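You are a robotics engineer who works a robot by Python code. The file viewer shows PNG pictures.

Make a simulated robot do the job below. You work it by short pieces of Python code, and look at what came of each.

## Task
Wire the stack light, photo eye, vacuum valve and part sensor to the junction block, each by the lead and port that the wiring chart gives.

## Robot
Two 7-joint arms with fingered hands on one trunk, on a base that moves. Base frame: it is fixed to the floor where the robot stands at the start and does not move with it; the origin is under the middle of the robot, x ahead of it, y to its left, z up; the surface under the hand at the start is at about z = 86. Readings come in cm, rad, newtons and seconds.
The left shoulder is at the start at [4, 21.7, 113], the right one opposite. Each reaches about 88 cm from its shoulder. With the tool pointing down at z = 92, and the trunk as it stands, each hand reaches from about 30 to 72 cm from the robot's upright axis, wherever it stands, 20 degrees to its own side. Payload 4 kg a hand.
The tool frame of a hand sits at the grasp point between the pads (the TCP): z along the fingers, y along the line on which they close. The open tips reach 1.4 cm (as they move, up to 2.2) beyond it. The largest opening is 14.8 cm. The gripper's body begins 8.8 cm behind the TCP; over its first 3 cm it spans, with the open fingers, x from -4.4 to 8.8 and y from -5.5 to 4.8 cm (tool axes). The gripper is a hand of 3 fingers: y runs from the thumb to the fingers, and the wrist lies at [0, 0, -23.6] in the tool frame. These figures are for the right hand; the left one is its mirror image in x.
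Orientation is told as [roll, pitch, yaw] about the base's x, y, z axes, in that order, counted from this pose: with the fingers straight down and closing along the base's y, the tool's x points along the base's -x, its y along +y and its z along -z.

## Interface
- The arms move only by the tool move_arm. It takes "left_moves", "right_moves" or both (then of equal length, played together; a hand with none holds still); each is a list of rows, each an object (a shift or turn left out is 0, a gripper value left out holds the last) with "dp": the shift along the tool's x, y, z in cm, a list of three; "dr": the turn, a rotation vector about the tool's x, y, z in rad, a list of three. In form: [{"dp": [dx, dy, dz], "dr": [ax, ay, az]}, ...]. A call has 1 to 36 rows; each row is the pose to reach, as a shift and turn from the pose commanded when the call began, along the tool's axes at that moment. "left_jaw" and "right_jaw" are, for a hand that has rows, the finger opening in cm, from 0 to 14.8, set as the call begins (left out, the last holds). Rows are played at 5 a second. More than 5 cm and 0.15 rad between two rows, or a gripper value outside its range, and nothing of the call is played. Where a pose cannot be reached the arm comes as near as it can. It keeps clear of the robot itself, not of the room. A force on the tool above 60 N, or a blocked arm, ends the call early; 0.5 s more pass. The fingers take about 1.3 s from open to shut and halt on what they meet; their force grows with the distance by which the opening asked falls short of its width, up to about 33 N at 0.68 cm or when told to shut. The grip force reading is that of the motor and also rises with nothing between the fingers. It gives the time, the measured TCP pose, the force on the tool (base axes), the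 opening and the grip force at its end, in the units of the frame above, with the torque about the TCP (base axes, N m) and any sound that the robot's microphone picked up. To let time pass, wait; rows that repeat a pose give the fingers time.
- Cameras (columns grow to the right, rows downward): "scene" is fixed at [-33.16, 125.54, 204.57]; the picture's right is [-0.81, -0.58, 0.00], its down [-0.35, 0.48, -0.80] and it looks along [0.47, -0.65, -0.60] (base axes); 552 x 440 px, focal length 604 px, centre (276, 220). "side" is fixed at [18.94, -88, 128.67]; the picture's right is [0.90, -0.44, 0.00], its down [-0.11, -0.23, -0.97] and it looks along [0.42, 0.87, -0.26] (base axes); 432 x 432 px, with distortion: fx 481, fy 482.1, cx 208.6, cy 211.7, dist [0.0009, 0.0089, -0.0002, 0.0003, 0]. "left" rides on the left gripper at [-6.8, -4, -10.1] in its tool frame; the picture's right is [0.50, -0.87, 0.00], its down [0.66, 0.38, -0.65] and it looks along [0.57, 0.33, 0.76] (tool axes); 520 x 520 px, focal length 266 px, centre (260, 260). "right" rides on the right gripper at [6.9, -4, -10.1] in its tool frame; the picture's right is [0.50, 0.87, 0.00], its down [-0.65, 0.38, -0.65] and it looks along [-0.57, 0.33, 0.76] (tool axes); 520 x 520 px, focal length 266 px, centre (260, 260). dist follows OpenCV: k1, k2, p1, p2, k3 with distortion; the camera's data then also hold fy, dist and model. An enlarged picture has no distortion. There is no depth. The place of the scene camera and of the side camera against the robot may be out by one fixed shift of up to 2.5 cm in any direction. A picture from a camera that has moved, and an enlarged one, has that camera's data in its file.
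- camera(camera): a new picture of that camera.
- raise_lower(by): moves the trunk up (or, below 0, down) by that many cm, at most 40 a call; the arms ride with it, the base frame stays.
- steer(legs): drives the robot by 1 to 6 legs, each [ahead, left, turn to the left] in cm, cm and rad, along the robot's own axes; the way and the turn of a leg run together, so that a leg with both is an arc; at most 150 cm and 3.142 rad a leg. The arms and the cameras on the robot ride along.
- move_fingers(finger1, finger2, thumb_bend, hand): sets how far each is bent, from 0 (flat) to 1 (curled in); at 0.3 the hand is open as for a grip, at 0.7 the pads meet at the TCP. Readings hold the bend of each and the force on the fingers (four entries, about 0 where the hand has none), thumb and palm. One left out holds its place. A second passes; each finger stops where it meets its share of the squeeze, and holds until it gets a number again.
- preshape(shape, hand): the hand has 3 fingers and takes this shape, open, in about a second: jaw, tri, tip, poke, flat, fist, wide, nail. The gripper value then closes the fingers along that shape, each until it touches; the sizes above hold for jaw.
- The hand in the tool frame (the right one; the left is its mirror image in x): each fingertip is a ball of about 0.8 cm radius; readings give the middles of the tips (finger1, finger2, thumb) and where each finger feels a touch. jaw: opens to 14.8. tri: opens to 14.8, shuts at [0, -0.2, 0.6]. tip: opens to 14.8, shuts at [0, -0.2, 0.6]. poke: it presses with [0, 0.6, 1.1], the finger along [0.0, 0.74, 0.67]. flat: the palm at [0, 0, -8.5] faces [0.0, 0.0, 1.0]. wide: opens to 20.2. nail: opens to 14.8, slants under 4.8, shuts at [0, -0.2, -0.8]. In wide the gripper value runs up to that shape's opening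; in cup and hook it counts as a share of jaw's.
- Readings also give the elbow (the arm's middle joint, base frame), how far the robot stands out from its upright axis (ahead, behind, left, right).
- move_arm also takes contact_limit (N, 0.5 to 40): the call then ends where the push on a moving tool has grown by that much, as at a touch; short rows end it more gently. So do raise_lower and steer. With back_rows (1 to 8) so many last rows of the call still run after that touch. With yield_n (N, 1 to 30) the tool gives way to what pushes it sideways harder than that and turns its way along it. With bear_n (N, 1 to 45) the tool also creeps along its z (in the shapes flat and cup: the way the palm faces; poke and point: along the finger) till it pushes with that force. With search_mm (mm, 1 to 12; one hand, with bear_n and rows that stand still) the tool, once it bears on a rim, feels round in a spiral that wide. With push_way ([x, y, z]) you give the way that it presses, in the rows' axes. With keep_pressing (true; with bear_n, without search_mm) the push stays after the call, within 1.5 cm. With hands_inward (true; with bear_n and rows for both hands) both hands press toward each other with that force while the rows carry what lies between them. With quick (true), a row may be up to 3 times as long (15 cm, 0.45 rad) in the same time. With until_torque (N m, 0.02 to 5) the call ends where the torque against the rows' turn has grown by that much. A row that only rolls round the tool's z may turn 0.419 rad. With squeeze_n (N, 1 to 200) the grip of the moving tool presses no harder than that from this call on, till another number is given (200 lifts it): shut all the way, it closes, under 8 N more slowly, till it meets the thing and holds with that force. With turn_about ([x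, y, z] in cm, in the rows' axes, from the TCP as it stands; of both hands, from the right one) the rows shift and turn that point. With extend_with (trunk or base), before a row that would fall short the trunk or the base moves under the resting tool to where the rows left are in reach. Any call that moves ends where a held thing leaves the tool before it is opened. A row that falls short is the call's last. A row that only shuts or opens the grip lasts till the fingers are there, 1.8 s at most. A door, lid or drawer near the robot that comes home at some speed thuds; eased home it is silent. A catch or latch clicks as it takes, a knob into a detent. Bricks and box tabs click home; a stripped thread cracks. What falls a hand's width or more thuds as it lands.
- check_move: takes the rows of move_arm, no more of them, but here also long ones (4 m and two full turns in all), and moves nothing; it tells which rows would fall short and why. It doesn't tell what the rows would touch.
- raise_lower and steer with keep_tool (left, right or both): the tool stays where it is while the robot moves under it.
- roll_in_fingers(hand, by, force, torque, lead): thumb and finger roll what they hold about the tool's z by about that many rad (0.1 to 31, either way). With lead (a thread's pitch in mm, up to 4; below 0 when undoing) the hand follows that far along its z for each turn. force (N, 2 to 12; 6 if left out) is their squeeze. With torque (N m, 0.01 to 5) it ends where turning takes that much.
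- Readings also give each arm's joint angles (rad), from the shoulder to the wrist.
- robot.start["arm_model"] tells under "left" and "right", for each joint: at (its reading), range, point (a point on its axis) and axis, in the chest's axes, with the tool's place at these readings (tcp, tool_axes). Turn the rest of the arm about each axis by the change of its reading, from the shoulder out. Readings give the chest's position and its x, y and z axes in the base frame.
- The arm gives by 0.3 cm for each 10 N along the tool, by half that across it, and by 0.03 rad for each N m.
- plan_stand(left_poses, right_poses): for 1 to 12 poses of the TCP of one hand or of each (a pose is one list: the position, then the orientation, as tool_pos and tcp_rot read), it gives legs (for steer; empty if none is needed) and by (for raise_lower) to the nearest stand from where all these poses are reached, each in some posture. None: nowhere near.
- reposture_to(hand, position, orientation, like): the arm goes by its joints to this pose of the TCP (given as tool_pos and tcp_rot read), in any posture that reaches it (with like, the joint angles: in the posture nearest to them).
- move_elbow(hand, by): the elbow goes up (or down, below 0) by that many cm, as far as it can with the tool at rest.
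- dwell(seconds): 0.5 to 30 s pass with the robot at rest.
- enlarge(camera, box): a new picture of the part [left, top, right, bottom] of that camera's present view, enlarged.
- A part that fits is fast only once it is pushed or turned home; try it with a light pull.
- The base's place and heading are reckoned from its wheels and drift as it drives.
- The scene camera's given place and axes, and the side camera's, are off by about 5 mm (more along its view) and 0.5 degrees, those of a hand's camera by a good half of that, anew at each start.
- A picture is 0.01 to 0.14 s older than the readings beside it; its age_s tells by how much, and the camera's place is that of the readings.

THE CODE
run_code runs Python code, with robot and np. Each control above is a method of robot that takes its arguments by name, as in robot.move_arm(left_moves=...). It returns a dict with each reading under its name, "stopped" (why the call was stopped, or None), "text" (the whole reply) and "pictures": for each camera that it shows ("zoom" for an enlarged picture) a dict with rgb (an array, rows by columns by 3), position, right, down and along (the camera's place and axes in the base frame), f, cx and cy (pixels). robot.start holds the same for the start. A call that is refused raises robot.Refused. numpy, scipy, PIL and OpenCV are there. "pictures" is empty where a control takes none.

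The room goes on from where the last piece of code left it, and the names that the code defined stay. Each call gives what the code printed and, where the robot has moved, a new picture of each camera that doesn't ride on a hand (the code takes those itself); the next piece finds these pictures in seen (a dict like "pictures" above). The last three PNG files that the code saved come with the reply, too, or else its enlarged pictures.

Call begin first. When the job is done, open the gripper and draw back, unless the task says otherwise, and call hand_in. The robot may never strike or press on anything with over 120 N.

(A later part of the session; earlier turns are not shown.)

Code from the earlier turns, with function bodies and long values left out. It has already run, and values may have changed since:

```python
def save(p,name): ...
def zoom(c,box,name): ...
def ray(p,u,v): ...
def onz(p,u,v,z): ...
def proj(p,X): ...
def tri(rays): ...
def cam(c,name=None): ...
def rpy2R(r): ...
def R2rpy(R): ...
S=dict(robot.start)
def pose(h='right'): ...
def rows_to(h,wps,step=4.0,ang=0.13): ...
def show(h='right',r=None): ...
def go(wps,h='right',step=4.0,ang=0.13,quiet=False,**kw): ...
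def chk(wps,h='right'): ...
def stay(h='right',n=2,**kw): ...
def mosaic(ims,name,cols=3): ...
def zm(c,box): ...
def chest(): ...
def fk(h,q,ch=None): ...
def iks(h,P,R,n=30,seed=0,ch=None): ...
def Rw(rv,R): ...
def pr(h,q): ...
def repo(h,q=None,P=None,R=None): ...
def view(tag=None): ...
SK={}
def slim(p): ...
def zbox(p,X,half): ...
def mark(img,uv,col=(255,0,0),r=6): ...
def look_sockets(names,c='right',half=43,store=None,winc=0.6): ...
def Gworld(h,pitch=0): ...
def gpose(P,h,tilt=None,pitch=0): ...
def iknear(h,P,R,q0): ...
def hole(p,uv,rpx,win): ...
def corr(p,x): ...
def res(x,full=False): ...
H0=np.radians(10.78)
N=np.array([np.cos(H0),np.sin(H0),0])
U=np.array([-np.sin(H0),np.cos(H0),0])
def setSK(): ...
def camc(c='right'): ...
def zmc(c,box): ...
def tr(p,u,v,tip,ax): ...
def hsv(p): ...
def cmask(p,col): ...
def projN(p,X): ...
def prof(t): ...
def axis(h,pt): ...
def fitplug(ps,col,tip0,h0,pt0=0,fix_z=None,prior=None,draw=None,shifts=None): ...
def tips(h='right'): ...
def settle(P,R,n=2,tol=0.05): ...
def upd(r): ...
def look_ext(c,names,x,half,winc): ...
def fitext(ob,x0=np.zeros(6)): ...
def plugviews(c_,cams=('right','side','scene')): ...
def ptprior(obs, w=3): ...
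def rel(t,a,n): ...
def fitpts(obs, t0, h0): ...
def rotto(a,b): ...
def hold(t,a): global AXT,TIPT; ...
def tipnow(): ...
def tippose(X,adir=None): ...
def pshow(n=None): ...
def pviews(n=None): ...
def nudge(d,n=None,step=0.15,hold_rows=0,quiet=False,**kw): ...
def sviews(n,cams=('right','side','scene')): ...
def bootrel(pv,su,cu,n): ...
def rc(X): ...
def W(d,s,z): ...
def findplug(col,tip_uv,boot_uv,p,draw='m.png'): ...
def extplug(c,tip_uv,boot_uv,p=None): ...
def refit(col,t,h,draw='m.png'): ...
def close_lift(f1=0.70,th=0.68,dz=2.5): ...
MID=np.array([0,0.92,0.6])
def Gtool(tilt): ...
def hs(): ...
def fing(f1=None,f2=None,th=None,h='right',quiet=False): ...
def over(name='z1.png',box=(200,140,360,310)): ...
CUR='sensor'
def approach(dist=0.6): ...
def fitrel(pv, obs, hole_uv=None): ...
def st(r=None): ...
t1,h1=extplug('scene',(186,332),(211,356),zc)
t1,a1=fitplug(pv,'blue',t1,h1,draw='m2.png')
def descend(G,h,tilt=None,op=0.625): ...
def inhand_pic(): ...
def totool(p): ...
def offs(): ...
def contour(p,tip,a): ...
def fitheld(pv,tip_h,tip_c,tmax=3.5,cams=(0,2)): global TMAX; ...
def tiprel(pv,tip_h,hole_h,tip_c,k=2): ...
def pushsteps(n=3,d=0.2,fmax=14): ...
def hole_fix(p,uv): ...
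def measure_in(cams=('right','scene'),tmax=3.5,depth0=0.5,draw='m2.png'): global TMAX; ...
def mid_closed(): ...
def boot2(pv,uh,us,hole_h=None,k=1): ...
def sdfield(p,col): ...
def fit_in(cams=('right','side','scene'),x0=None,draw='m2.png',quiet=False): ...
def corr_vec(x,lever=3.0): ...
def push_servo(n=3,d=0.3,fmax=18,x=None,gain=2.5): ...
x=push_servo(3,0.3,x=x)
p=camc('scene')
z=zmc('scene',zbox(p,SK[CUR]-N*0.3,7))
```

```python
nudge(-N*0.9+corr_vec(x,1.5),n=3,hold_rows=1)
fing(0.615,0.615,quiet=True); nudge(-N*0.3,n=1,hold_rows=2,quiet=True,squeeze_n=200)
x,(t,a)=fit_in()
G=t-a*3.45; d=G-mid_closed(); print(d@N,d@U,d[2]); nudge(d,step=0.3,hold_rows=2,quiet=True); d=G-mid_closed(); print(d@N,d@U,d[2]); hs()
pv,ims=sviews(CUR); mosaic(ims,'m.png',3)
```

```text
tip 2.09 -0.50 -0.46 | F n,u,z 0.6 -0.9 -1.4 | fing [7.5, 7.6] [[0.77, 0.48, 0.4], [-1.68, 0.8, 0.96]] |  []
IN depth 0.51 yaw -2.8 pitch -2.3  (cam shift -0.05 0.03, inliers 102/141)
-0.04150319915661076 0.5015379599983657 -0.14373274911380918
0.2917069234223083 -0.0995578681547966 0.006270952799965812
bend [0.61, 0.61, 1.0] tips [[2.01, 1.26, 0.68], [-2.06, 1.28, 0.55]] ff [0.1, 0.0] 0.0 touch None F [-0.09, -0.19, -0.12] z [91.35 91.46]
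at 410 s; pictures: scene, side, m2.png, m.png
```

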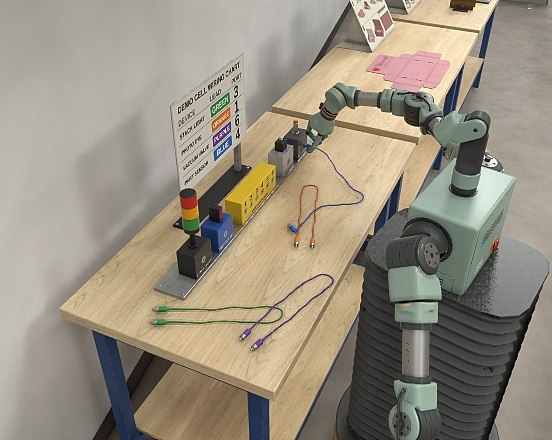

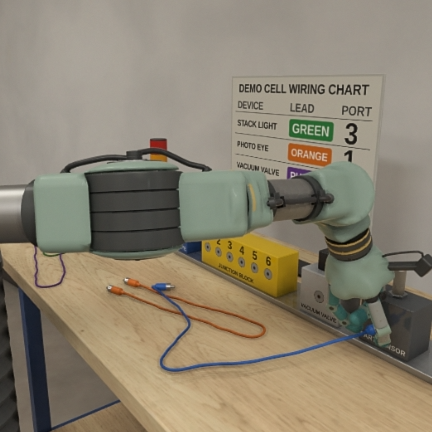

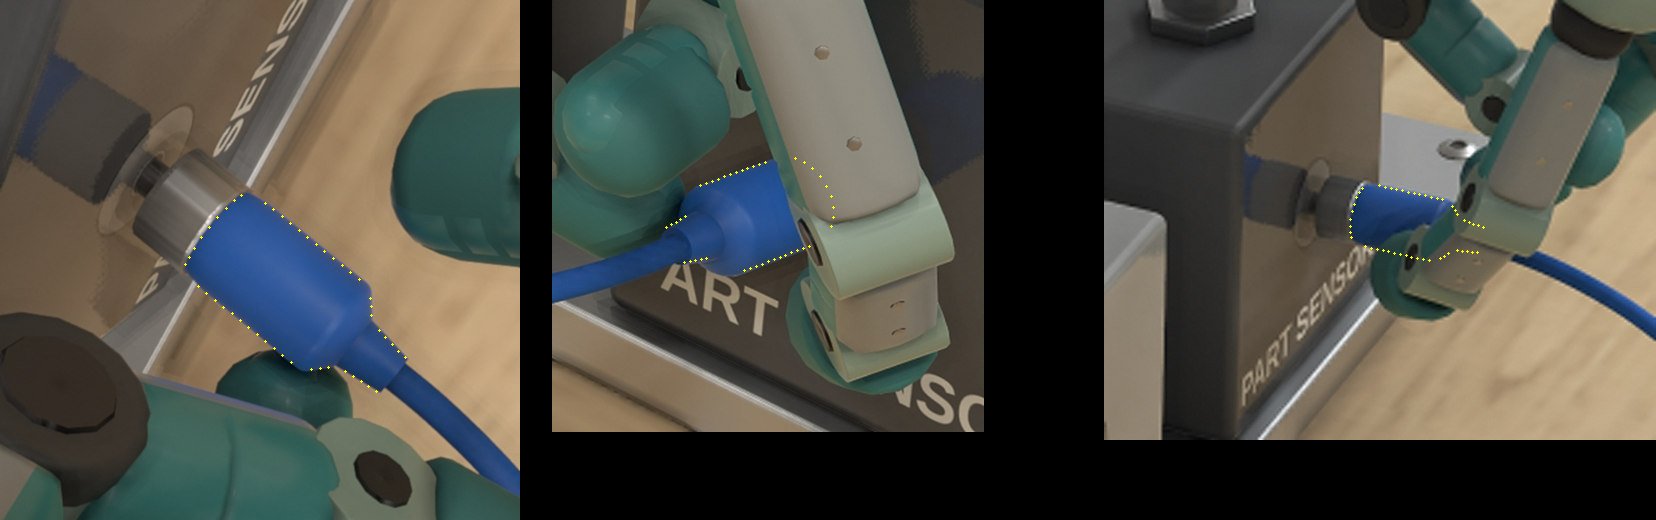

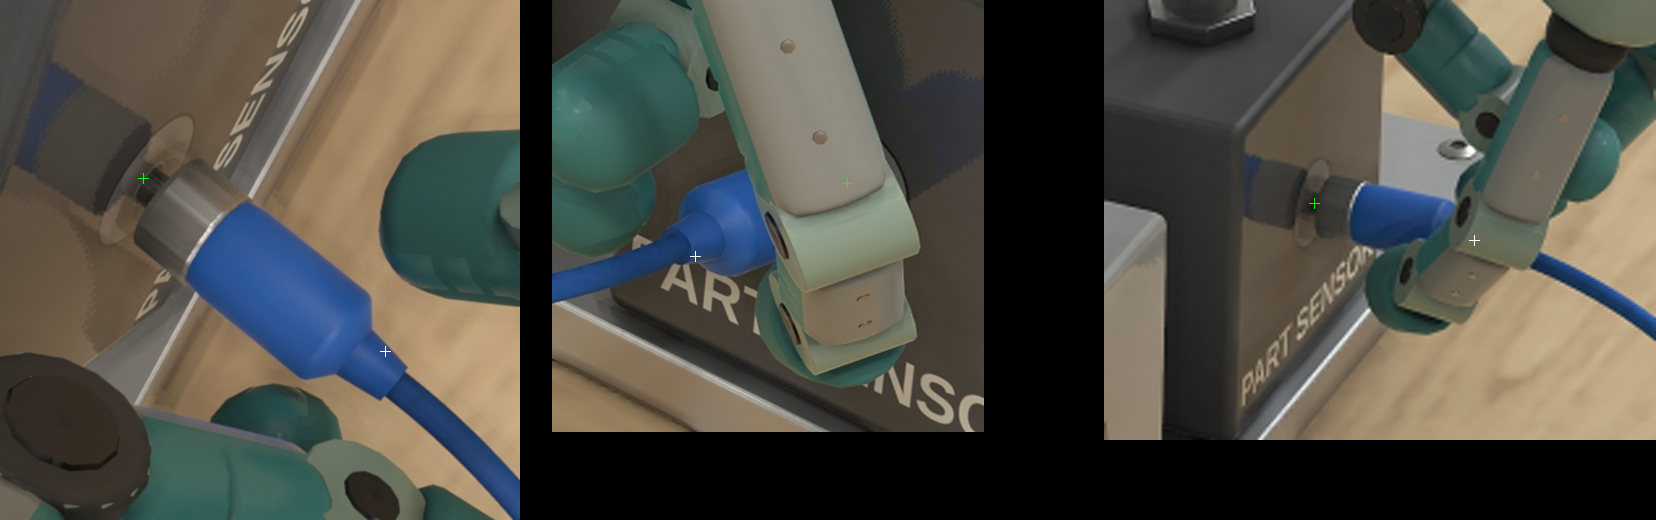

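```python
nudge(-U*0.1,n=1,hold_rows=1,quiet=True)
fing(0.70,0.70); upd(robot.dwell(seconds=0.5)); hs(); st()
x,_=fit_in()
def push_servo(n=3,d=0.3,fmax=18,x=None,gain=2.5,rise=0.1):
    for i in range(n):
        c_=corr_vec(x,gain) if x is not None else 0
        r=nudge(N*d+c_+np.array([0,0,rise*d/0.3]),n=2,hold_rows=2); x,_=fit_in()
        F=np.array(S.get('right_mean force') or S['right_force'])
        if abs(F@N)>fmax or S.get('stopped') or min(S['right_finger forces'][:2])<1 or x[0]>0.8: break
    return x
if min(S['right_finger forces'][:2])>6: x=push_servo(3,0.3,x=x,rise=0.05); hs()
```

```text
bend [0.65, 0.65, 1.0] tips [[1.35, 0.47, 0.98], [-1.28, 0.63, 1.01]] ff [7.4, 7.9] 0.0 touch [[0.73, 0.67, 1.0], [-0.86, 0.6, 1.02], None] F [-3.15, -0.48, 0.52] z [91.45 91.36]
bend [0.65, 0.65, 1.0] tips [[1.3, 0.59, 0.93], [-1.28, 0.63, 1.01]] ff [7.5, 7.9] 0.1 touch [[0.7, 0.51, 1.02], [-0.76, 0.54, 1.12], None] F [-6.37, -0.86, 0.33] z [91.43 91.35]
tip 1.65 -0.13 -0.52 | F n,u,z -6.4 0.3 0.3 | fing [7.5, 7.9] [[1.3, 0.59, 0.93], [-1.28, 0.63, 1.01]] |  []
IN depth 0.50 yaw -1.3 pitch 2.6  (cam shift 0.04 -0.04, inliers 70/141)
tip 1.78 -0.21 -0.44 | F n,u,z -9.0 0.5 -0.5 | fing [8.3, 8.8] [[1.3, 0.59, 0.93], [-1.31, 0.77, 0.98]] |  []
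IN depth 0.51 yaw 0.2 pitch 2.3  (cam shift -0.04 -0.08, inliers 73/141)
tip 2.12 -0.26 -0.22 | F n,u,z -10.5 1.0 0.3 | fing [7.6, 8.6] [[1.29, 0.73, 0.98], [-1.24, 0.92, 1.09]] |  []
IN depth 0.51 yaw 1.4 pitch 2.6  (cam shift -0.07 0.02, inliers 74/141)
tip 2.32 -0.24 -0.09 | F n,u,z -8.4 -0.6 -0.1 | fing [6.6, 6.6] [[1.21, 0.58, 1.01], [-1.26, 0.9, 1.17]] |  []
IN depth 0.52 yaw 0.7 pitch 2.9  (cam shift 0.11 -0.04, inliers 68/141)
bend [0.65, 0.64, 1.0] tips [[1.21, 0.58, 1.01], [-1.26, 0.9, 1.17]] ff [6.6, 6.6] 0.0 touch [[0.67, 0.75, 1.19], [-0.7, 0.88, 1.25], None] F [-8.18, -2.14, -0.11] z [91.81 91.53]
at 415 s; pictures: scene, side, m2.png
```

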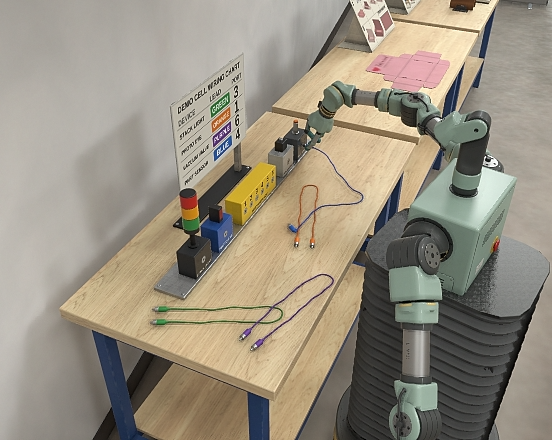

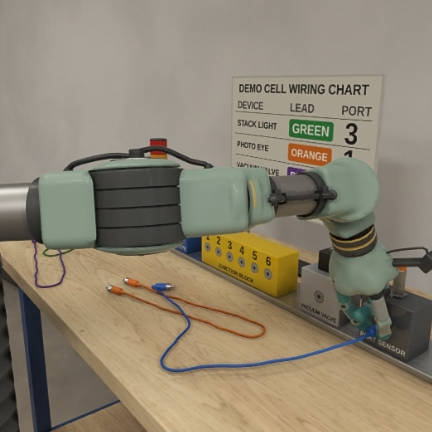

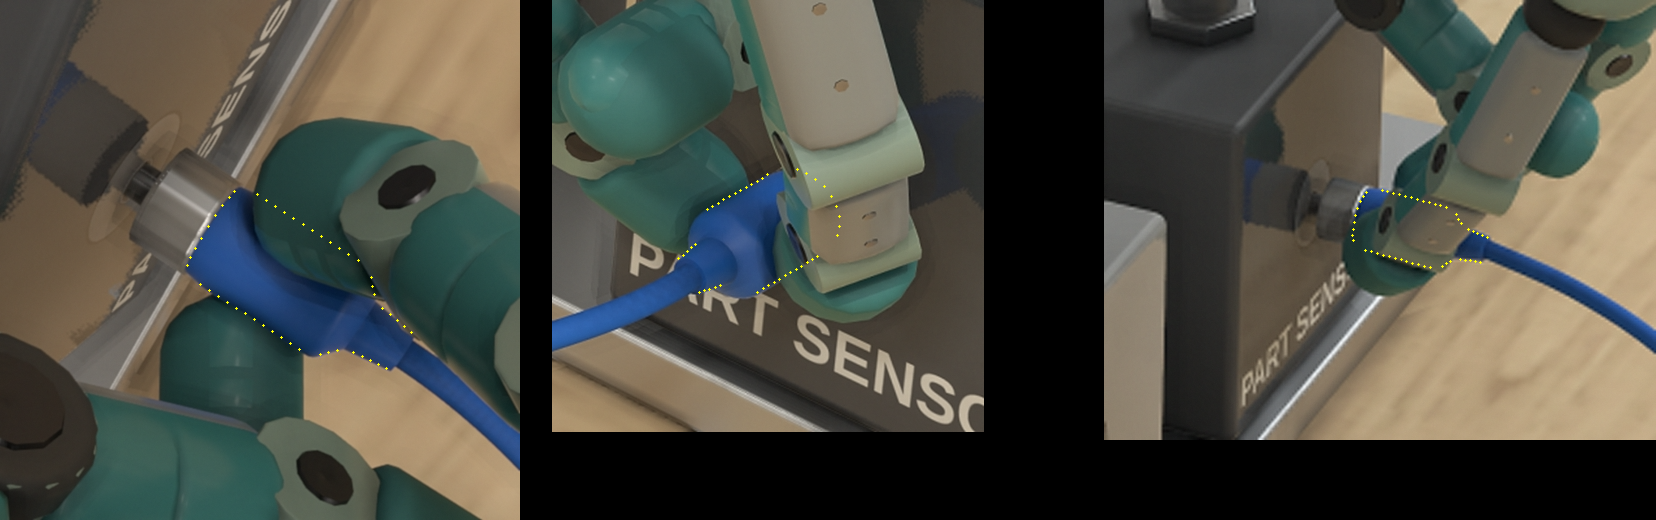

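```python
nudge(-N*0.7,n=3,hold_rows=1); fing(0.6,0.6,quiet=True)
nudge(-N*1.0,n=2,quiet=True); x,(t,a)=fit_in()
nudge(np.array([0,0,6])-N*3,step=1.5,quiet=True)
def cpose(X,phi=np.radians(10),h=None):
    R=Gworld(H0 if h is None else h)@Gtool(np.pi/2-phi).T
    return np.array(X,float)-R@np.array([0,0,0.6]),R
W1=cpose(SK[CUR]-N*8+[0,0,7]); W2=cpose(SK[CUR]-N*2.7+[0,0,4]); W3=cpose(SK[CUR]-N*2.0)
chk([W1,W2,W3])
q,e=iknear('right',*W3,np.array(S['right_joint angles'])); print(q,e,[rc(x_) for x_ in fk('right',q)[2][3:]])
```

```text
tip 1.96 -0.03 -0.17 | F n,u,z -1.3 -0.4 -0.2 | fing [6.4, 6.0] [[1.23, 0.28, 1.01], [-1.31, 0.44, 1.01]] |  []
IN depth 0.52 yaw -1.3 pitch -0.4  (cam shift 0.03 -0.03, inliers 92/141)
every row is in reach
right fingertips at the last pose, as now bent (base frame): [[72.5, -40.8, 90.2], [71.6, -36.3, 90.2], [67.6, -39.4, 89.4]]
[ 0.56  0.68 -0.24  1.44 -2.37  0.56 -0.31] 0.00734758786947929 [array([ 52.74, -31.78,  89.55]), array([ 43.79, -34.54,  90.06]), array([ 25.8 , -36.02,  95.66]), array([ 20.39, -36.02,  94.7 ])]
at 419 s; pictures: scene, side, m2.png
```

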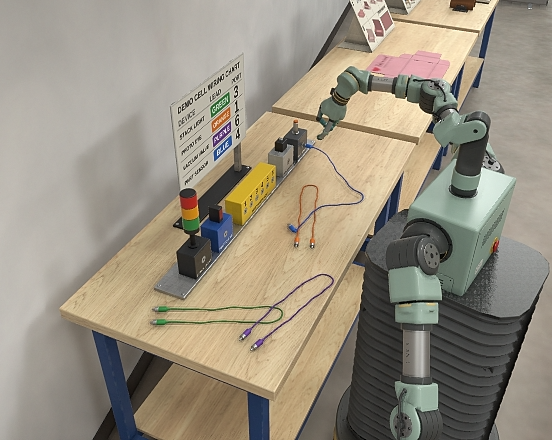

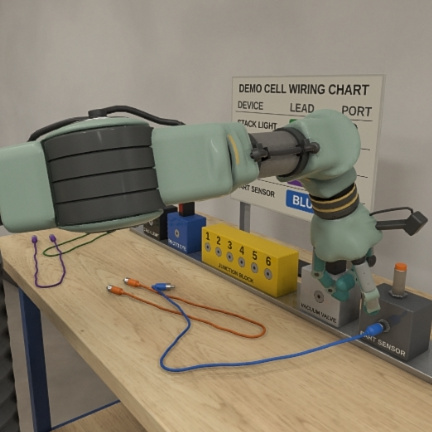

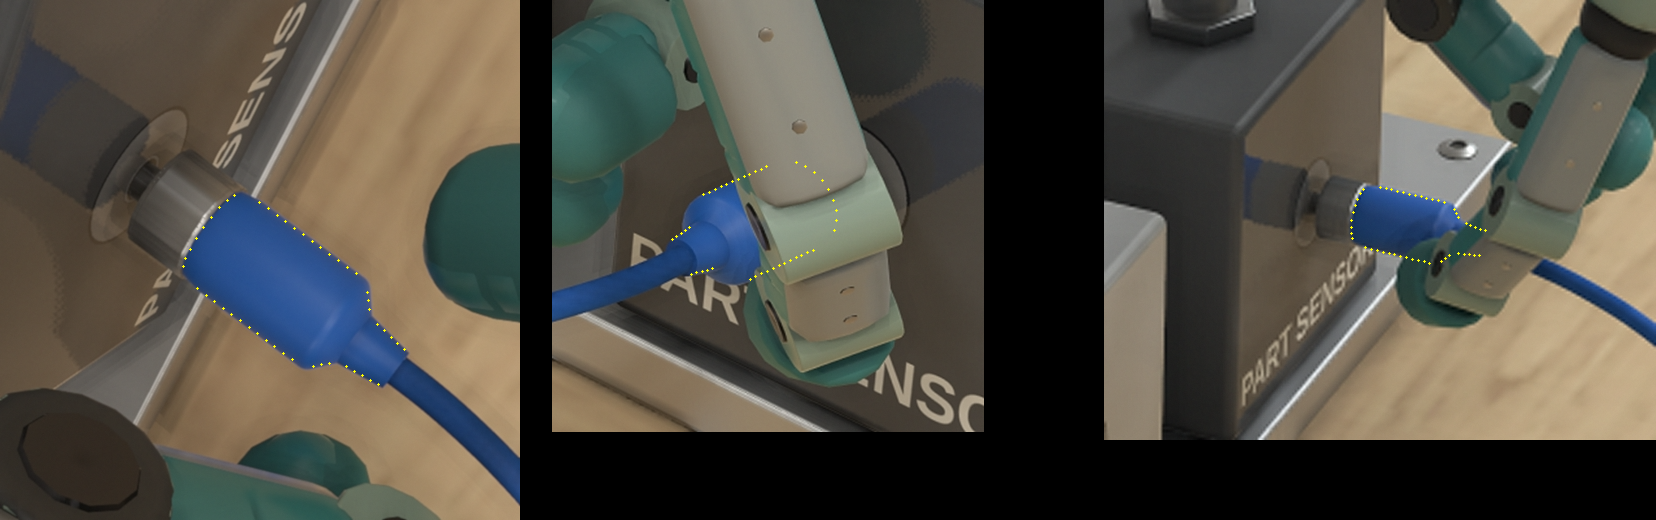

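```python
nudge(np.array([0,0,3])-N*3,step=1.5,quiet=True)
fing(0.5,0.5,quiet=True); fing(None,None,0.5); upd(robot.dwell(seconds=0.7))
upd(robot.preshape(shape='tip',hand='right')); stay(n=2,right_jaw=3.6); print(S['right_fingertips'])
go([cpose(SK[CUR]-N*7+[0,0,8])],step=2,ang=0.1); print(S['right_joint angles'],rc(S['right_elbow']))
```

```text
bend [0.5, 0.5, 0.51] tips [[3.7, 2.23, 0.53], [-3.87, 2.12, 0.57]] ff [0.1, 0.0] 0.0 touch None F [0.01, -0.11, -0.12] z [100.68 100.7 ]
[[2.2, 1.27, 0.66], [-2.2, 1.29, 0.53], [0.02, -2.58, 0.59]]
right pos [66.64, -39.69, 99.53] rot [-1.397, -0.003, 1.765] F [0.6, -0.5, -0.2] w 3.62 g 0.0 stop None t 430.1
[0.871, 1.169, -0.918, 1.737, -2.852, 0.403, 0.848] [ 58.21 -41.19 103.43]
at 430 s; pictures: scene, side
```

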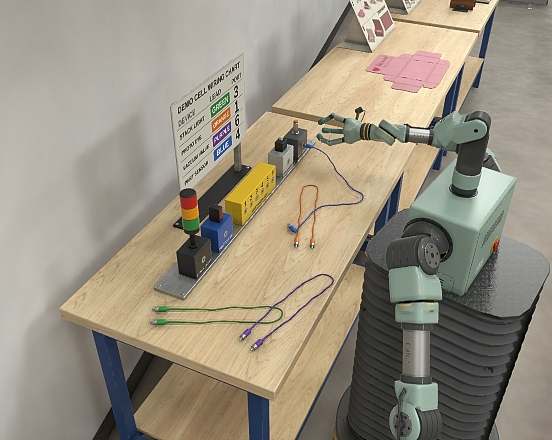

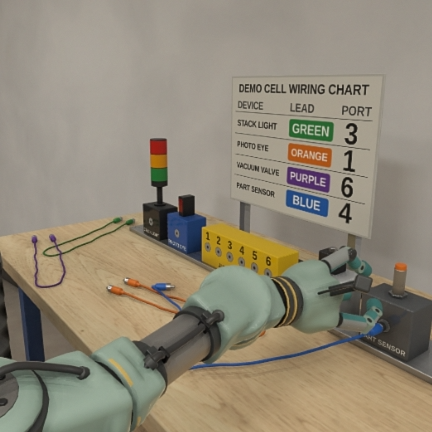

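```python
r=upd(robot.move_elbow(hand='right',by=8)); print(S['right_joint angles'],rc(S['right_elbow']))
go([cpose(SK[CUR]-N*3.0+[0,0,4])],step=1.5); print(S['right_joint angles'],rc(S['right_elbow']))
go([cpose(SK[CUR]-N*2.8+[0,0,1.5])],step=1.0,contact_limit=4); print(S['right_joint angles'],rc(S['right_elbow']),[rc(x_) for x_ in fk('right',S['right_joint angles'])[2][4:]])
pv,ims=sviews(CUR); mosaic(ims,'m.png',3); save(zmc('side',[230,230,432,400]),'z1.png')
```

```text
[0.869, 1.169, -0.916, 1.737, -2.854, 0.401, 0.85] [ 58.21 -41.19 103.43]
right pos [70.73, -38.88, 95.41] rot [-1.396, -0.003, 1.759] F [-0.2, 0.5, -1.2] w 3.62 g 0.1 stop None t 431.8
[0.77, 0.981, -0.759, 1.55, -2.702, 0.368, 0.541] [ 54.72 -38.65  98.47]
right pos [70.98, -38.82, 93.16] rot [-1.398, 0.003, 1.759] F [-0.4, -0.1, 0.0] w 3.62 g 0.1 stop None t 433.2
[0.703, 0.932, -0.691, 1.508, -2.669, 0.337, 0.45] [ 54.09 -37.6   96.5 ] [array([ 45.58, -38.73,  95.85]), array([ 26.95, -35.95,  97.39]), array([ 21.53, -35.95,  96.46])]
at 433 s; pictures: scene, side, m.png, z1.png
```

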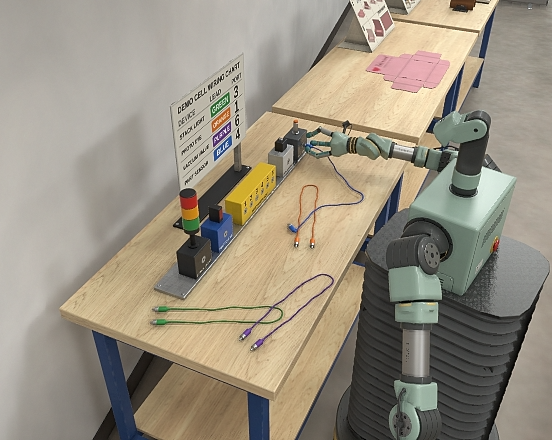

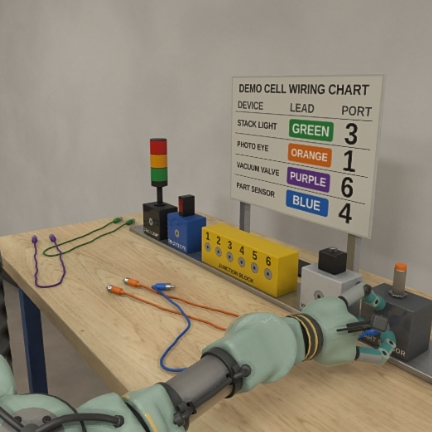

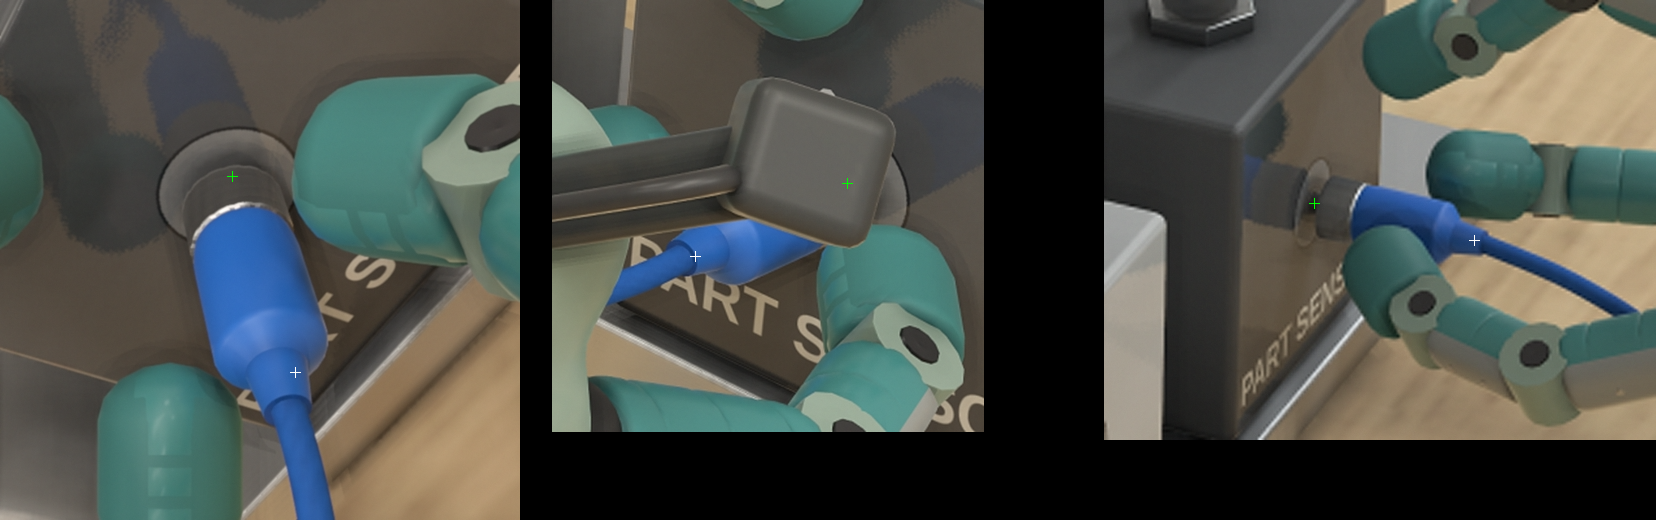

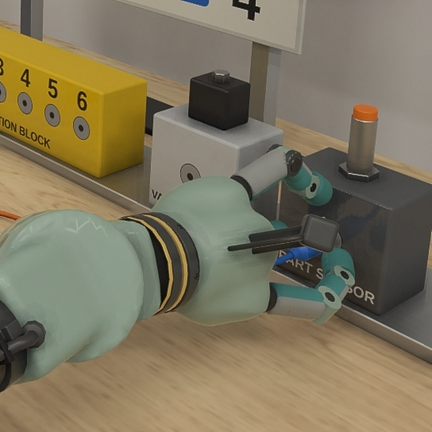

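```python
def center():
    P,R=pose(); return P+R@np.array([0,0,0.6])
G=t-a*3.3
nudge(G-center(),step=0.4,hold_rows=2,quiet=True); d=G-center(); print(d@N,d@U,d[2]); show()
if np.linalg.norm(d)>0.15: nudge(d*0.6,n=1,hold_rows=1,quiet=True)
def hs3():
    F=np.array(S.get('right_mean force') or S['right_force'])
    print('tips',S['right_fingertips'],'ff',S['right_finger forces'],'w',S['right_grip_width'],'F nuz %.1f %.1f %.1f'%(F@N,F@U,F[2]),'T',S['right_ft_torque'])
r=stay(n=4,right_jaw=0,squeeze_n=25); hs3(); st(r)
x,_=fit_in(cams=('right','scene'))
```

```text
0.009411708220020536 -0.029499246644557352 -0.07445958589467239
right pos [70.88, -38.73, 91.66] rot [-1.398, 0.003, 1.759] F [0.3, 0.5, -0.8] w 3.62 g 0.1 stop None t 434.4
tips [[1.14, 0.63, 0.46], [-1.09, 0.55, 0.55], [-0.01, -1.17, 0.48]] ff [20.5, 21.0, 0.1, 0.0, 22.3, 0.0] w 1.11 F nuz 0.3 -0.1 0.2 T [0.0, -0.04, -0.02]
tip 0.63 0.15 3.11 | F n,u,z 0.3 -0.1 0.2 | fing [20.5, 21.0] [[1.14, 0.63, 0.46], [-1.09, 0.55, 0.55]] |  []
IN depth 0.51 yaw -1.5 pitch 0.9  (cam shift -0.05 -0.11, inliers 47/92)
at 436 s; pictures: scene, side, m2.png
```

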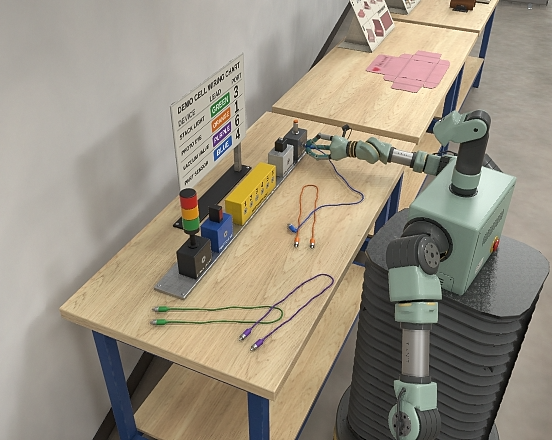

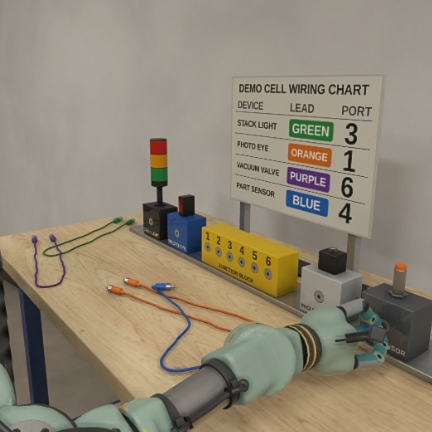

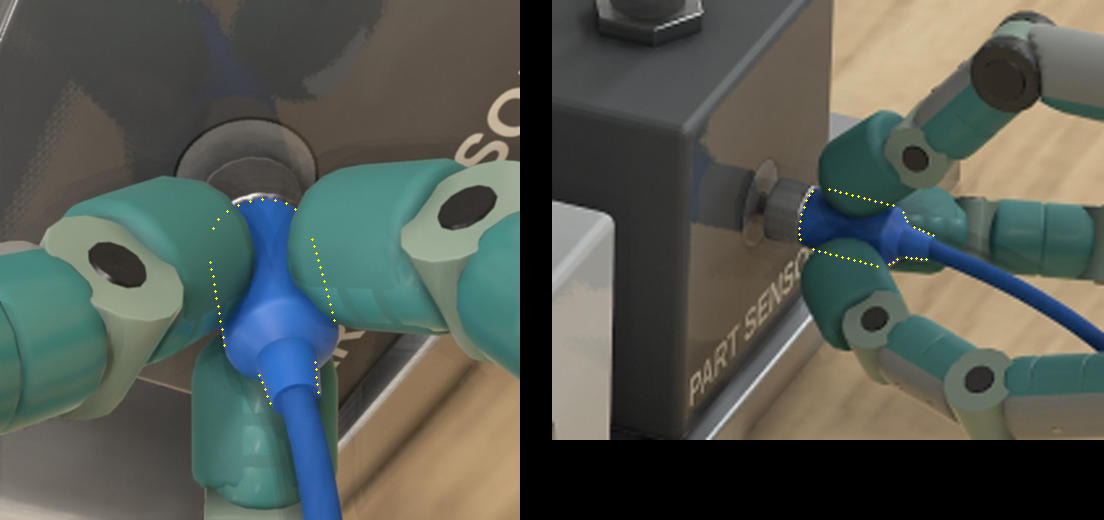

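```python
def sounds(r): return [l for l in r['text'].split('\n') if not l.startswith(('left','right','clock','trunk','robot x','stands','chest'))]
def cpush(n,d=0.2,fmax=22,x=None):
    for i in range(n):
        r=nudge(N*d+(corr_vec(x,2.0) if x is not None else 0),n=2,hold_rows=2,quiet=True); hs3(); print('  ',sounds(r))
        x,_=fit_in(cams=('right','scene'))
        F=np.array(S.get('right_mean force') or S['right_force'])
        if abs(F@N)>fmax or S.get('stopped') or x[0]>0.8 or sounds(r): break
    return x
x=cpush(5,x=x)
```

```text
tips [[1.14, 0.63, 0.46], [-1.14, 0.77, 0.5], [-0.01, -1.17, 0.48]] ff [20.6, 21.6, 0.0, 0.0, 20.9, 0.1] w 1.1 F nuz -1.4 0.2 1.1 T [0.06, -0.06, 0.01]
   []
IN depth 0.50 yaw -1.2 pitch 1.2  (cam shift -0.05 -0.10, inliers 47/92)
tips [[1.11, 0.64, 0.49], [-1.14, 0.77, 0.5], [0.05, -1.01, 0.51]] ff [22.6, 24.7, 0.0, 0.0, 22.7, 0.1] w 1.12 F nuz -5.6 1.1 1.1 T [-0.01, -0.04, 0.02]
   []
IN depth 0.50 yaw -1.0 pitch 1.6  (cam shift 0.05 0.02, inliers 47/92)
tips [[1.11, 0.64, 0.49], [-1.14, 0.77, 0.5], [-0.03, -0.98, 0.34]] ff [24.1, 26.0, 0.1, 0.1, 22.4, 0.0] w 1.12 F nuz -10.5 1.3 0.1 T [0.01, 0.05, 0.06]
   []
IN depth 0.51 yaw -0.5 pitch 1.6  (cam shift -0.08 -0.04, inliers 46/92)
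tips [[1.11, 0.64, 0.49], [-1.14, 0.78, 0.52], [-0.03, -0.98, 0.34]] ff [24.9, 26.9, 0.1, 0.2, 21.6, 0.0] w 1.15 F nuz -13.0 1.6 0.1 T [-0.01, 0.02, 0.04]
   []
IN depth 0.52 yaw 0.8 pitch 1.3  (cam shift -0.04 -0.05, inliers 45/92)
tips [[1.11, 0.64, 0.49], [-1.14, 0.78, 0.52], [0.04, -0.92, 0.41]] ff [25.0, 26.7, 0.0, 0.1, 20.9, 0.0] w 1.15 F nuz -9.7 0.8 0.7 T [0.0, -0.01, 0.01]
   ['heard: snap']
IN depth 0.86 yaw -0.2 pitch 1.6  (cam shift -0.03 -0.10, inliers 46/92)
at 441 s; pictures: scene, side, m2.png
```

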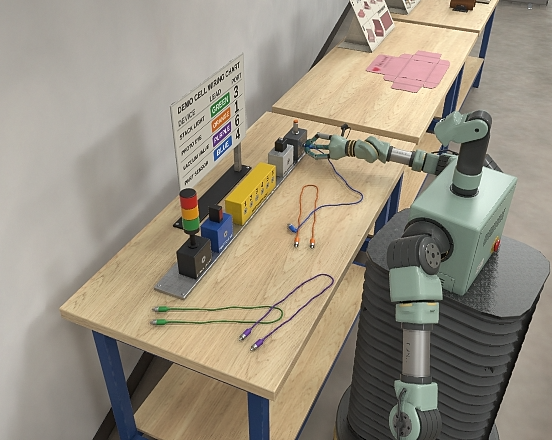

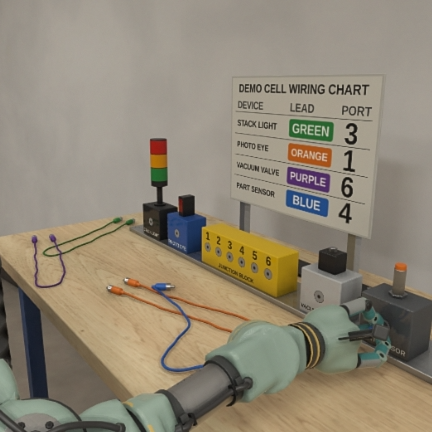

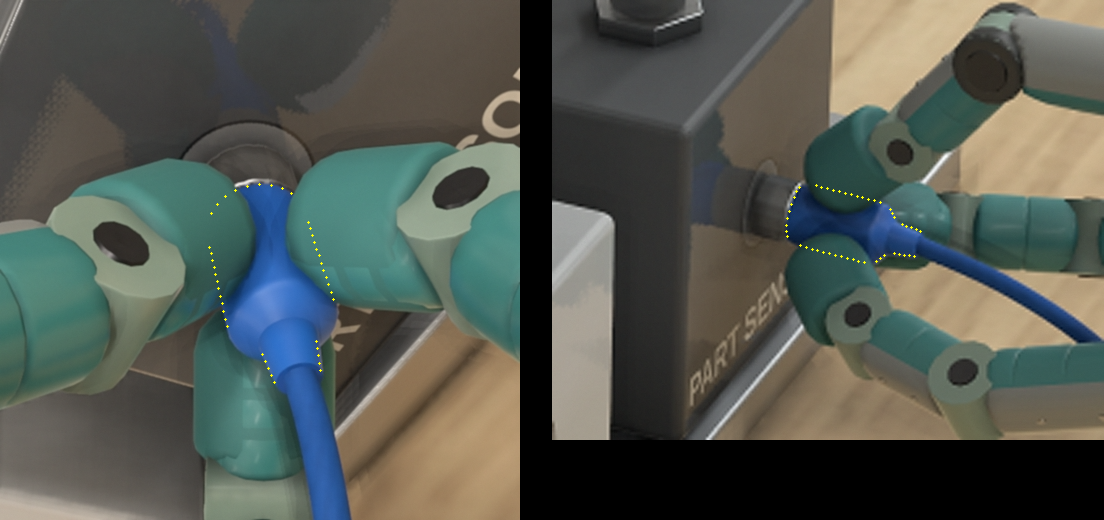

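```python
def Fn(): return np.array(S.get('right_mean force') or S['right_force'])@N
def finish(cams=('right','scene')):
    if Fn()>-12: r=nudge(N*0.2,n=2,hold_rows=2,quiet=True); hs3(); print(sounds(r))
    for i in range(8):
        f=Fn()
        if f>2.5: break
        r=nudge(-N*float(np.clip((3.5-f)/30,0.08,0.3)),n=1,hold_rows=2,quiet=True)
        if sounds(r): print(sounds(r))
    hs3(); x,_=fit_in(cams=cams,draw=None)
    nudge(N*0.12,n=1,hold_rows=1,quiet=True)
    r=stay(n=3,right_jaw=3.6); hs3(); print(sounds(r))
    x,_=fit_in(cams=cams)
finish()
```

```text
tips [[0.97, 0.67, 0.49], [-1.26, 0.87, 0.52], [0.04, -0.92, 0.41]] ff [25.1, 27.3, 0.1, 0.1, 20.7, 0.0] w 1.15 F nuz -13.0 1.8 0.5 T [0.03, 0.02, -0.01]
[]
tips [[1.09, 0.75, 0.55], [-1.06, 0.79, 0.5], [-0.04, -1.02, 0.55]] ff [22.3, 24.3, 0.0, 0.0, 17.2, 0.1] w 1.08 F nuz 4.9 0.4 0.1 T [0.02, -0.04, 0.0]
IN depth 0.91 yaw -0.3 pitch -0.2  (cam shift 0.00 -0.09, inliers 46/92)
tips [[2.18, 1.29, 0.69], [-2.16, 1.28, 0.55], [-0.02, -2.54, 0.54]] ff [0.0, 0.0, 0.0, 0.1, 0.1, 0.1] w 3.6 F nuz 0.6 0.4 0.0 T [0.01, 0.0, 0.0]
[]
IN depth 0.91 yaw 0.3 pitch 0.3  (cam shift 0.05 -0.08, inliers 90/92)
at 449 s; pictures: scene, side, m2.png
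```

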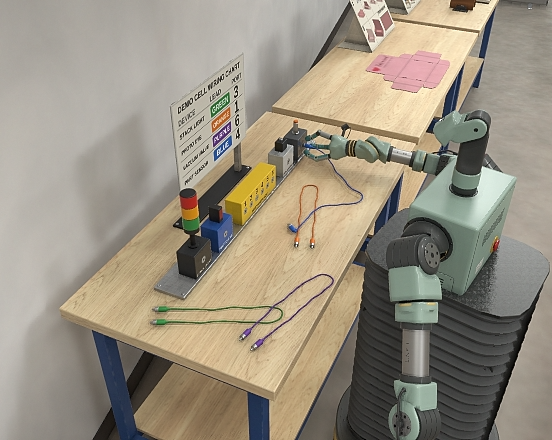

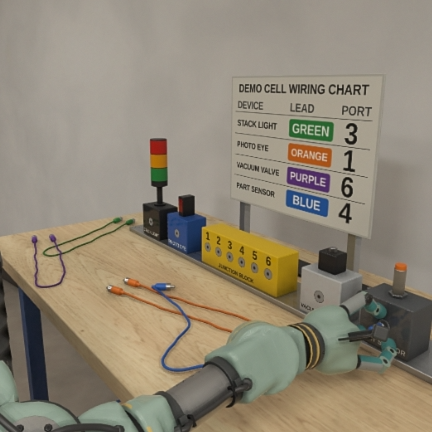

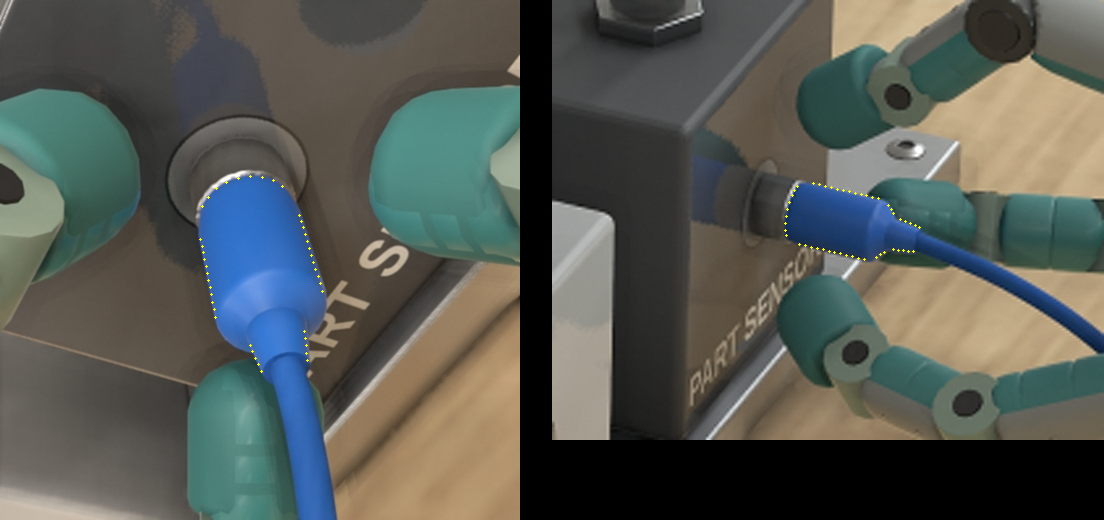

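```python
def leave_chuck():
    nudge(-N*1.0+np.array([0,0,0.3]),step=1.0,quiet=True); nudge(-N*2+np.array([0,0,8]),step=1.5,quiet=True); show()
def to_pinch():
    fing(0.47,0.47,0.5,quiet=True); fing(None,None,1.0,quiet=True); upd(robot.dwell(seconds=1)); hs()
leave_chuck()
go([gpose(SK[CUR]-N*12+[0,0,11],H0)],step=2,ang=0.1); print(S['right_joint angles'],rc(S['right_elbow']))
to_pinch()
over('z1.png',(250,110,390,260))
```

```text
right pos [68.49, -39.34, 100.07] rot [-1.398, 0.003, 1.76] F [0.8, -0.4, -0.5] w 3.6 g 0.0 stop None t 451.6
right pos [62.95, -40.26, 103.39] rot [-0.416, 0.0, 1.761] F [0.1, -0.2, -0.3] w 3.6 g 0.0 stop None t 454.1
[1.597, 0.918, -1.182, 1.316, -2.349, 1.897, -0.429] [ 47.21 -37.92 114.64]
bend [0.47, 0.47, 0.99] tips [[4.34, 2.52, 0.6], [-4.36, 2.48, 0.62]] ff [0.0, 0.0] 0.0 touch None F [0.1, 0.15, -0.03] z [101.83 101.84]
at 458 s; pictures: scene, side, z1.png
```

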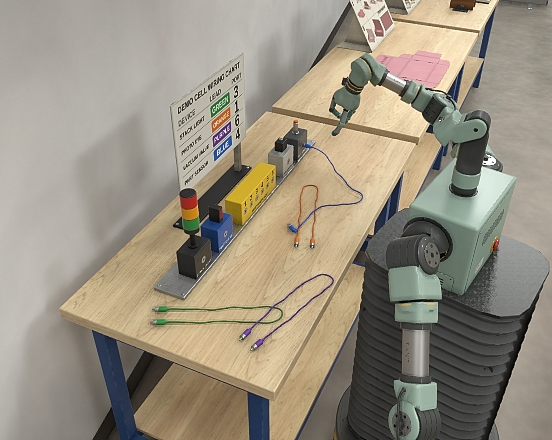

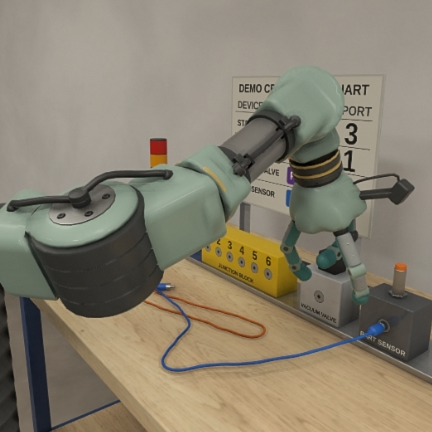

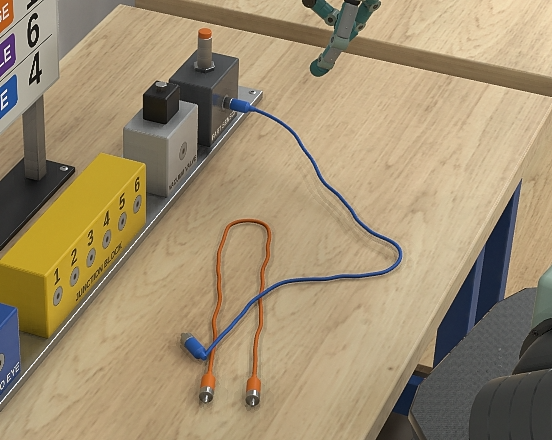

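```python
go([gpose(t1-a1*4.5+[0,0,8],h1)],step=3,ang=0.1); stay(n=1); print(S['right_joint angles'],rc(S['right_elbow']))
t,h,p=refit('blue',t1,np.arctan2(a1[1],a1[0])); save(p,'r.png')
save(zmc('right',zbox(p,t-axis(h,0)*4,75)),'z1.png')
```

```text
right pos [50.69, 0.93, 95.61] rot [-0.422, 0.005, 1.174] F [-0.2, 0.6, -0.9] w 4.71 g 0.1 stop None t 461.1
[1.721, 0.129, -1.616, 1.763, -2.531, 2.108, 1.286] [ 30.73 -15.06 117.85]
fit tip [54.47 -0.5  86.7 ] head -25.5 pitch 0.0 med res 0.015 n [49]
at 462 s; pictures: scene, side, m.png, r.png, z1.png
```

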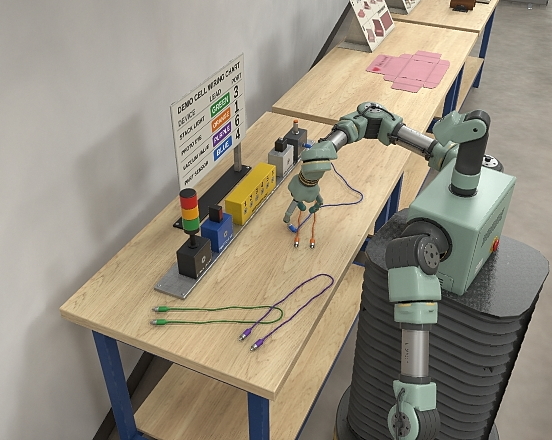

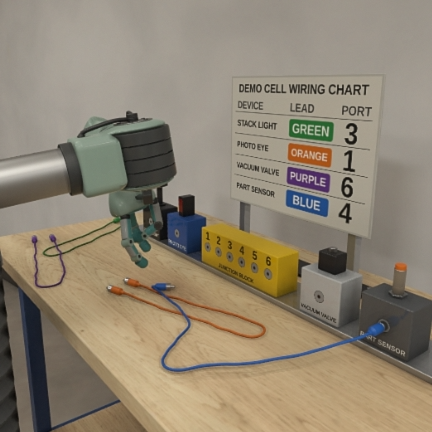

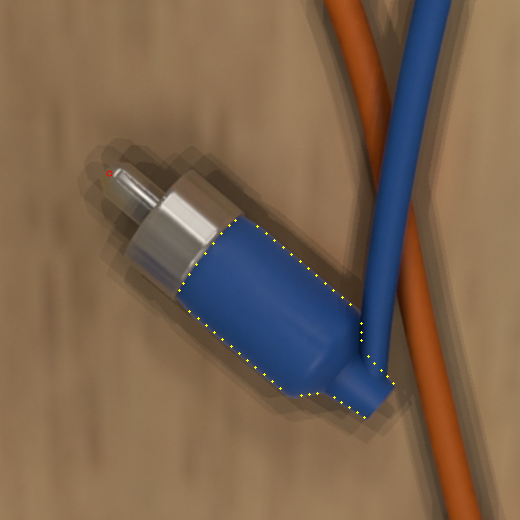

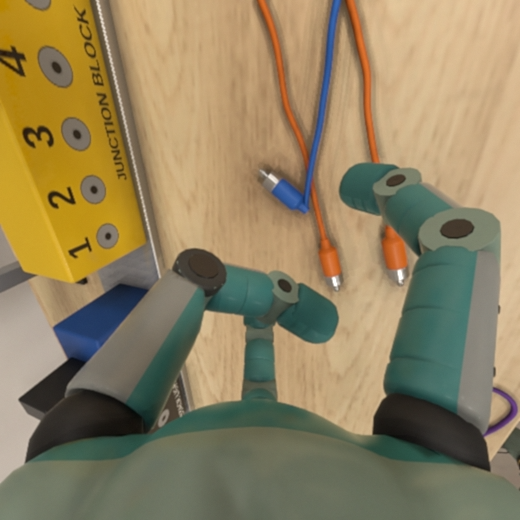

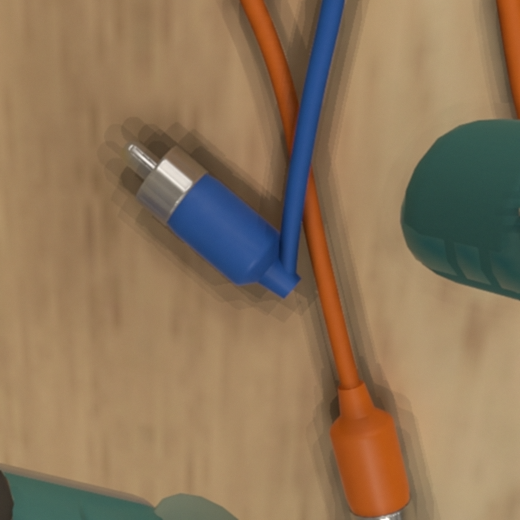

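```python
G=t-axis(h,0)*1.75
stay(n=1,squeeze_n=8)
descend(G,h,op=0.628)
```

```text
right pos [53.57, 0.03, 87.92] rot [-0.416, -0.002, 1.127] F [-0.7, 0.4, -0.3] w 3.59 g 0.0 stop stopped in row 10 (right hand): the force on the tool changed by as much as was asked; the commanded pose now lies on the row's line, as far along as the tool got t 469.2
bend [0.62, 0.62, 1.0] tips [[2.0, 1.12, 0.49], [-1.95, 1.08, 0.49]] ff [0.0, 0.0] 0.0 touch None F None z [87.02 87.04]
at 469 s; pictures: scene, side, m.png
```

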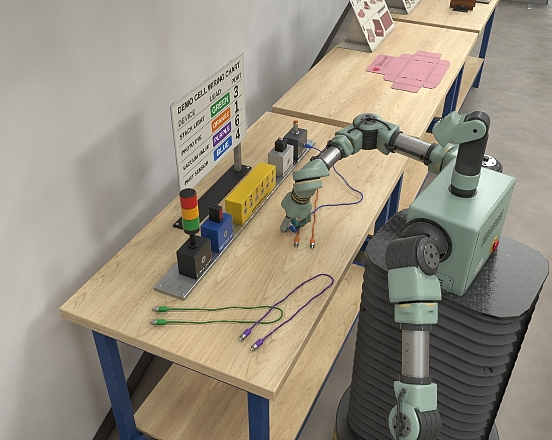

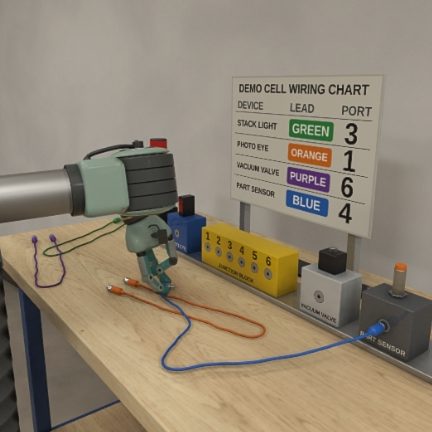

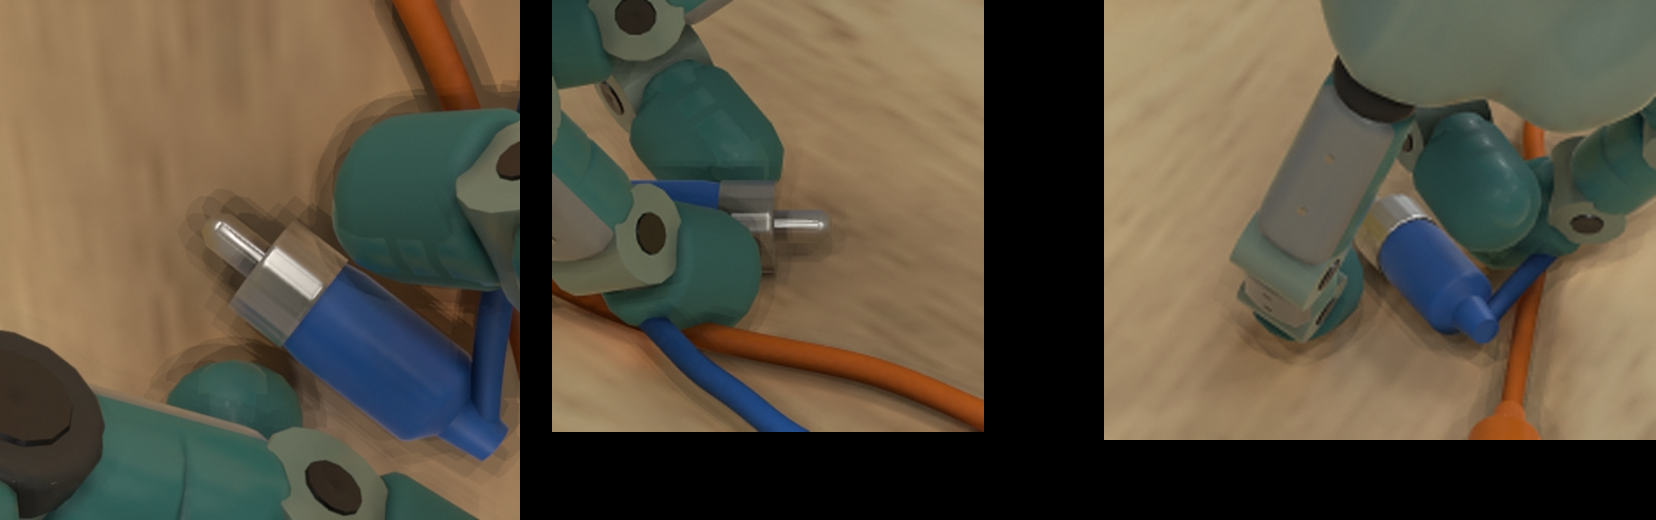

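```python
nudge(-axis(h,0)*0.15,n=1,quiet=True)
def close_on(num=0.70,tries=3):
    for i in range(tries):
        fing(num,num)
        if min(S['right_finger forces'][:2])>1.5: break
        nudge([0,0,0.04],n=1,quiet=True)
close_on(0.68)
nudge([0,0,1.2],step=0.4,hold_rows=1,quiet=True); hs()
if min(S['right_finger forces'][:2])>1:
    hn=np.radians(75); B=W(11,7,88.2)
    go([gpose(W(11.5,6,88.2),np.radians(25)),gpose(B+axis(hn,0)*3.0,hn)],step=1.0,ang=0.07); hs()
P,R=pose(); mosaic([v['rgb'] for v in plugviews(P+R@MID)],'m.png',3); over('z1.png',(250,160,350,260))
```

```text
bend [0.66, 0.65, 1.0] tips [[1.27, 0.61, 0.65], [-1.42, 0.7, 0.72]] ff [2.5, 2.6] 0.1 touch [[0.68, 0.73, 0.71], [-0.71, 0.83, 0.96], None] F [0.04, -0.17, 0.18] z [87.22 87.12]
bend [0.66, 0.66, 1.0] tips [[1.27, 0.61, 0.65], [-1.37, 0.7, 0.66]] ff [4.5, 4.3] 0.0 touch [[0.73, 0.74, 0.77], [-0.85, 0.82, 0.9], None] F None z [88.31 88.27]
right pos [56.46, 5.47, 89.31] rot [-0.413, 0.001, 2.871] F [0.1, -0.8, -0.5] w 3.57 g 4.4 stop None t 478.2
bend [0.66, 0.66, 1.0] tips [[1.2, 0.77, 0.69], [-1.29, 0.81, 0.72]] ff [4.4, 4.0] 0.0 touch [[0.74, 0.83, 0.77], [-0.76, 0.91, 1.03], None] F None z [88.37 88.32]
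at 478 s; pictures: scene, side, m.png, z1.png
```

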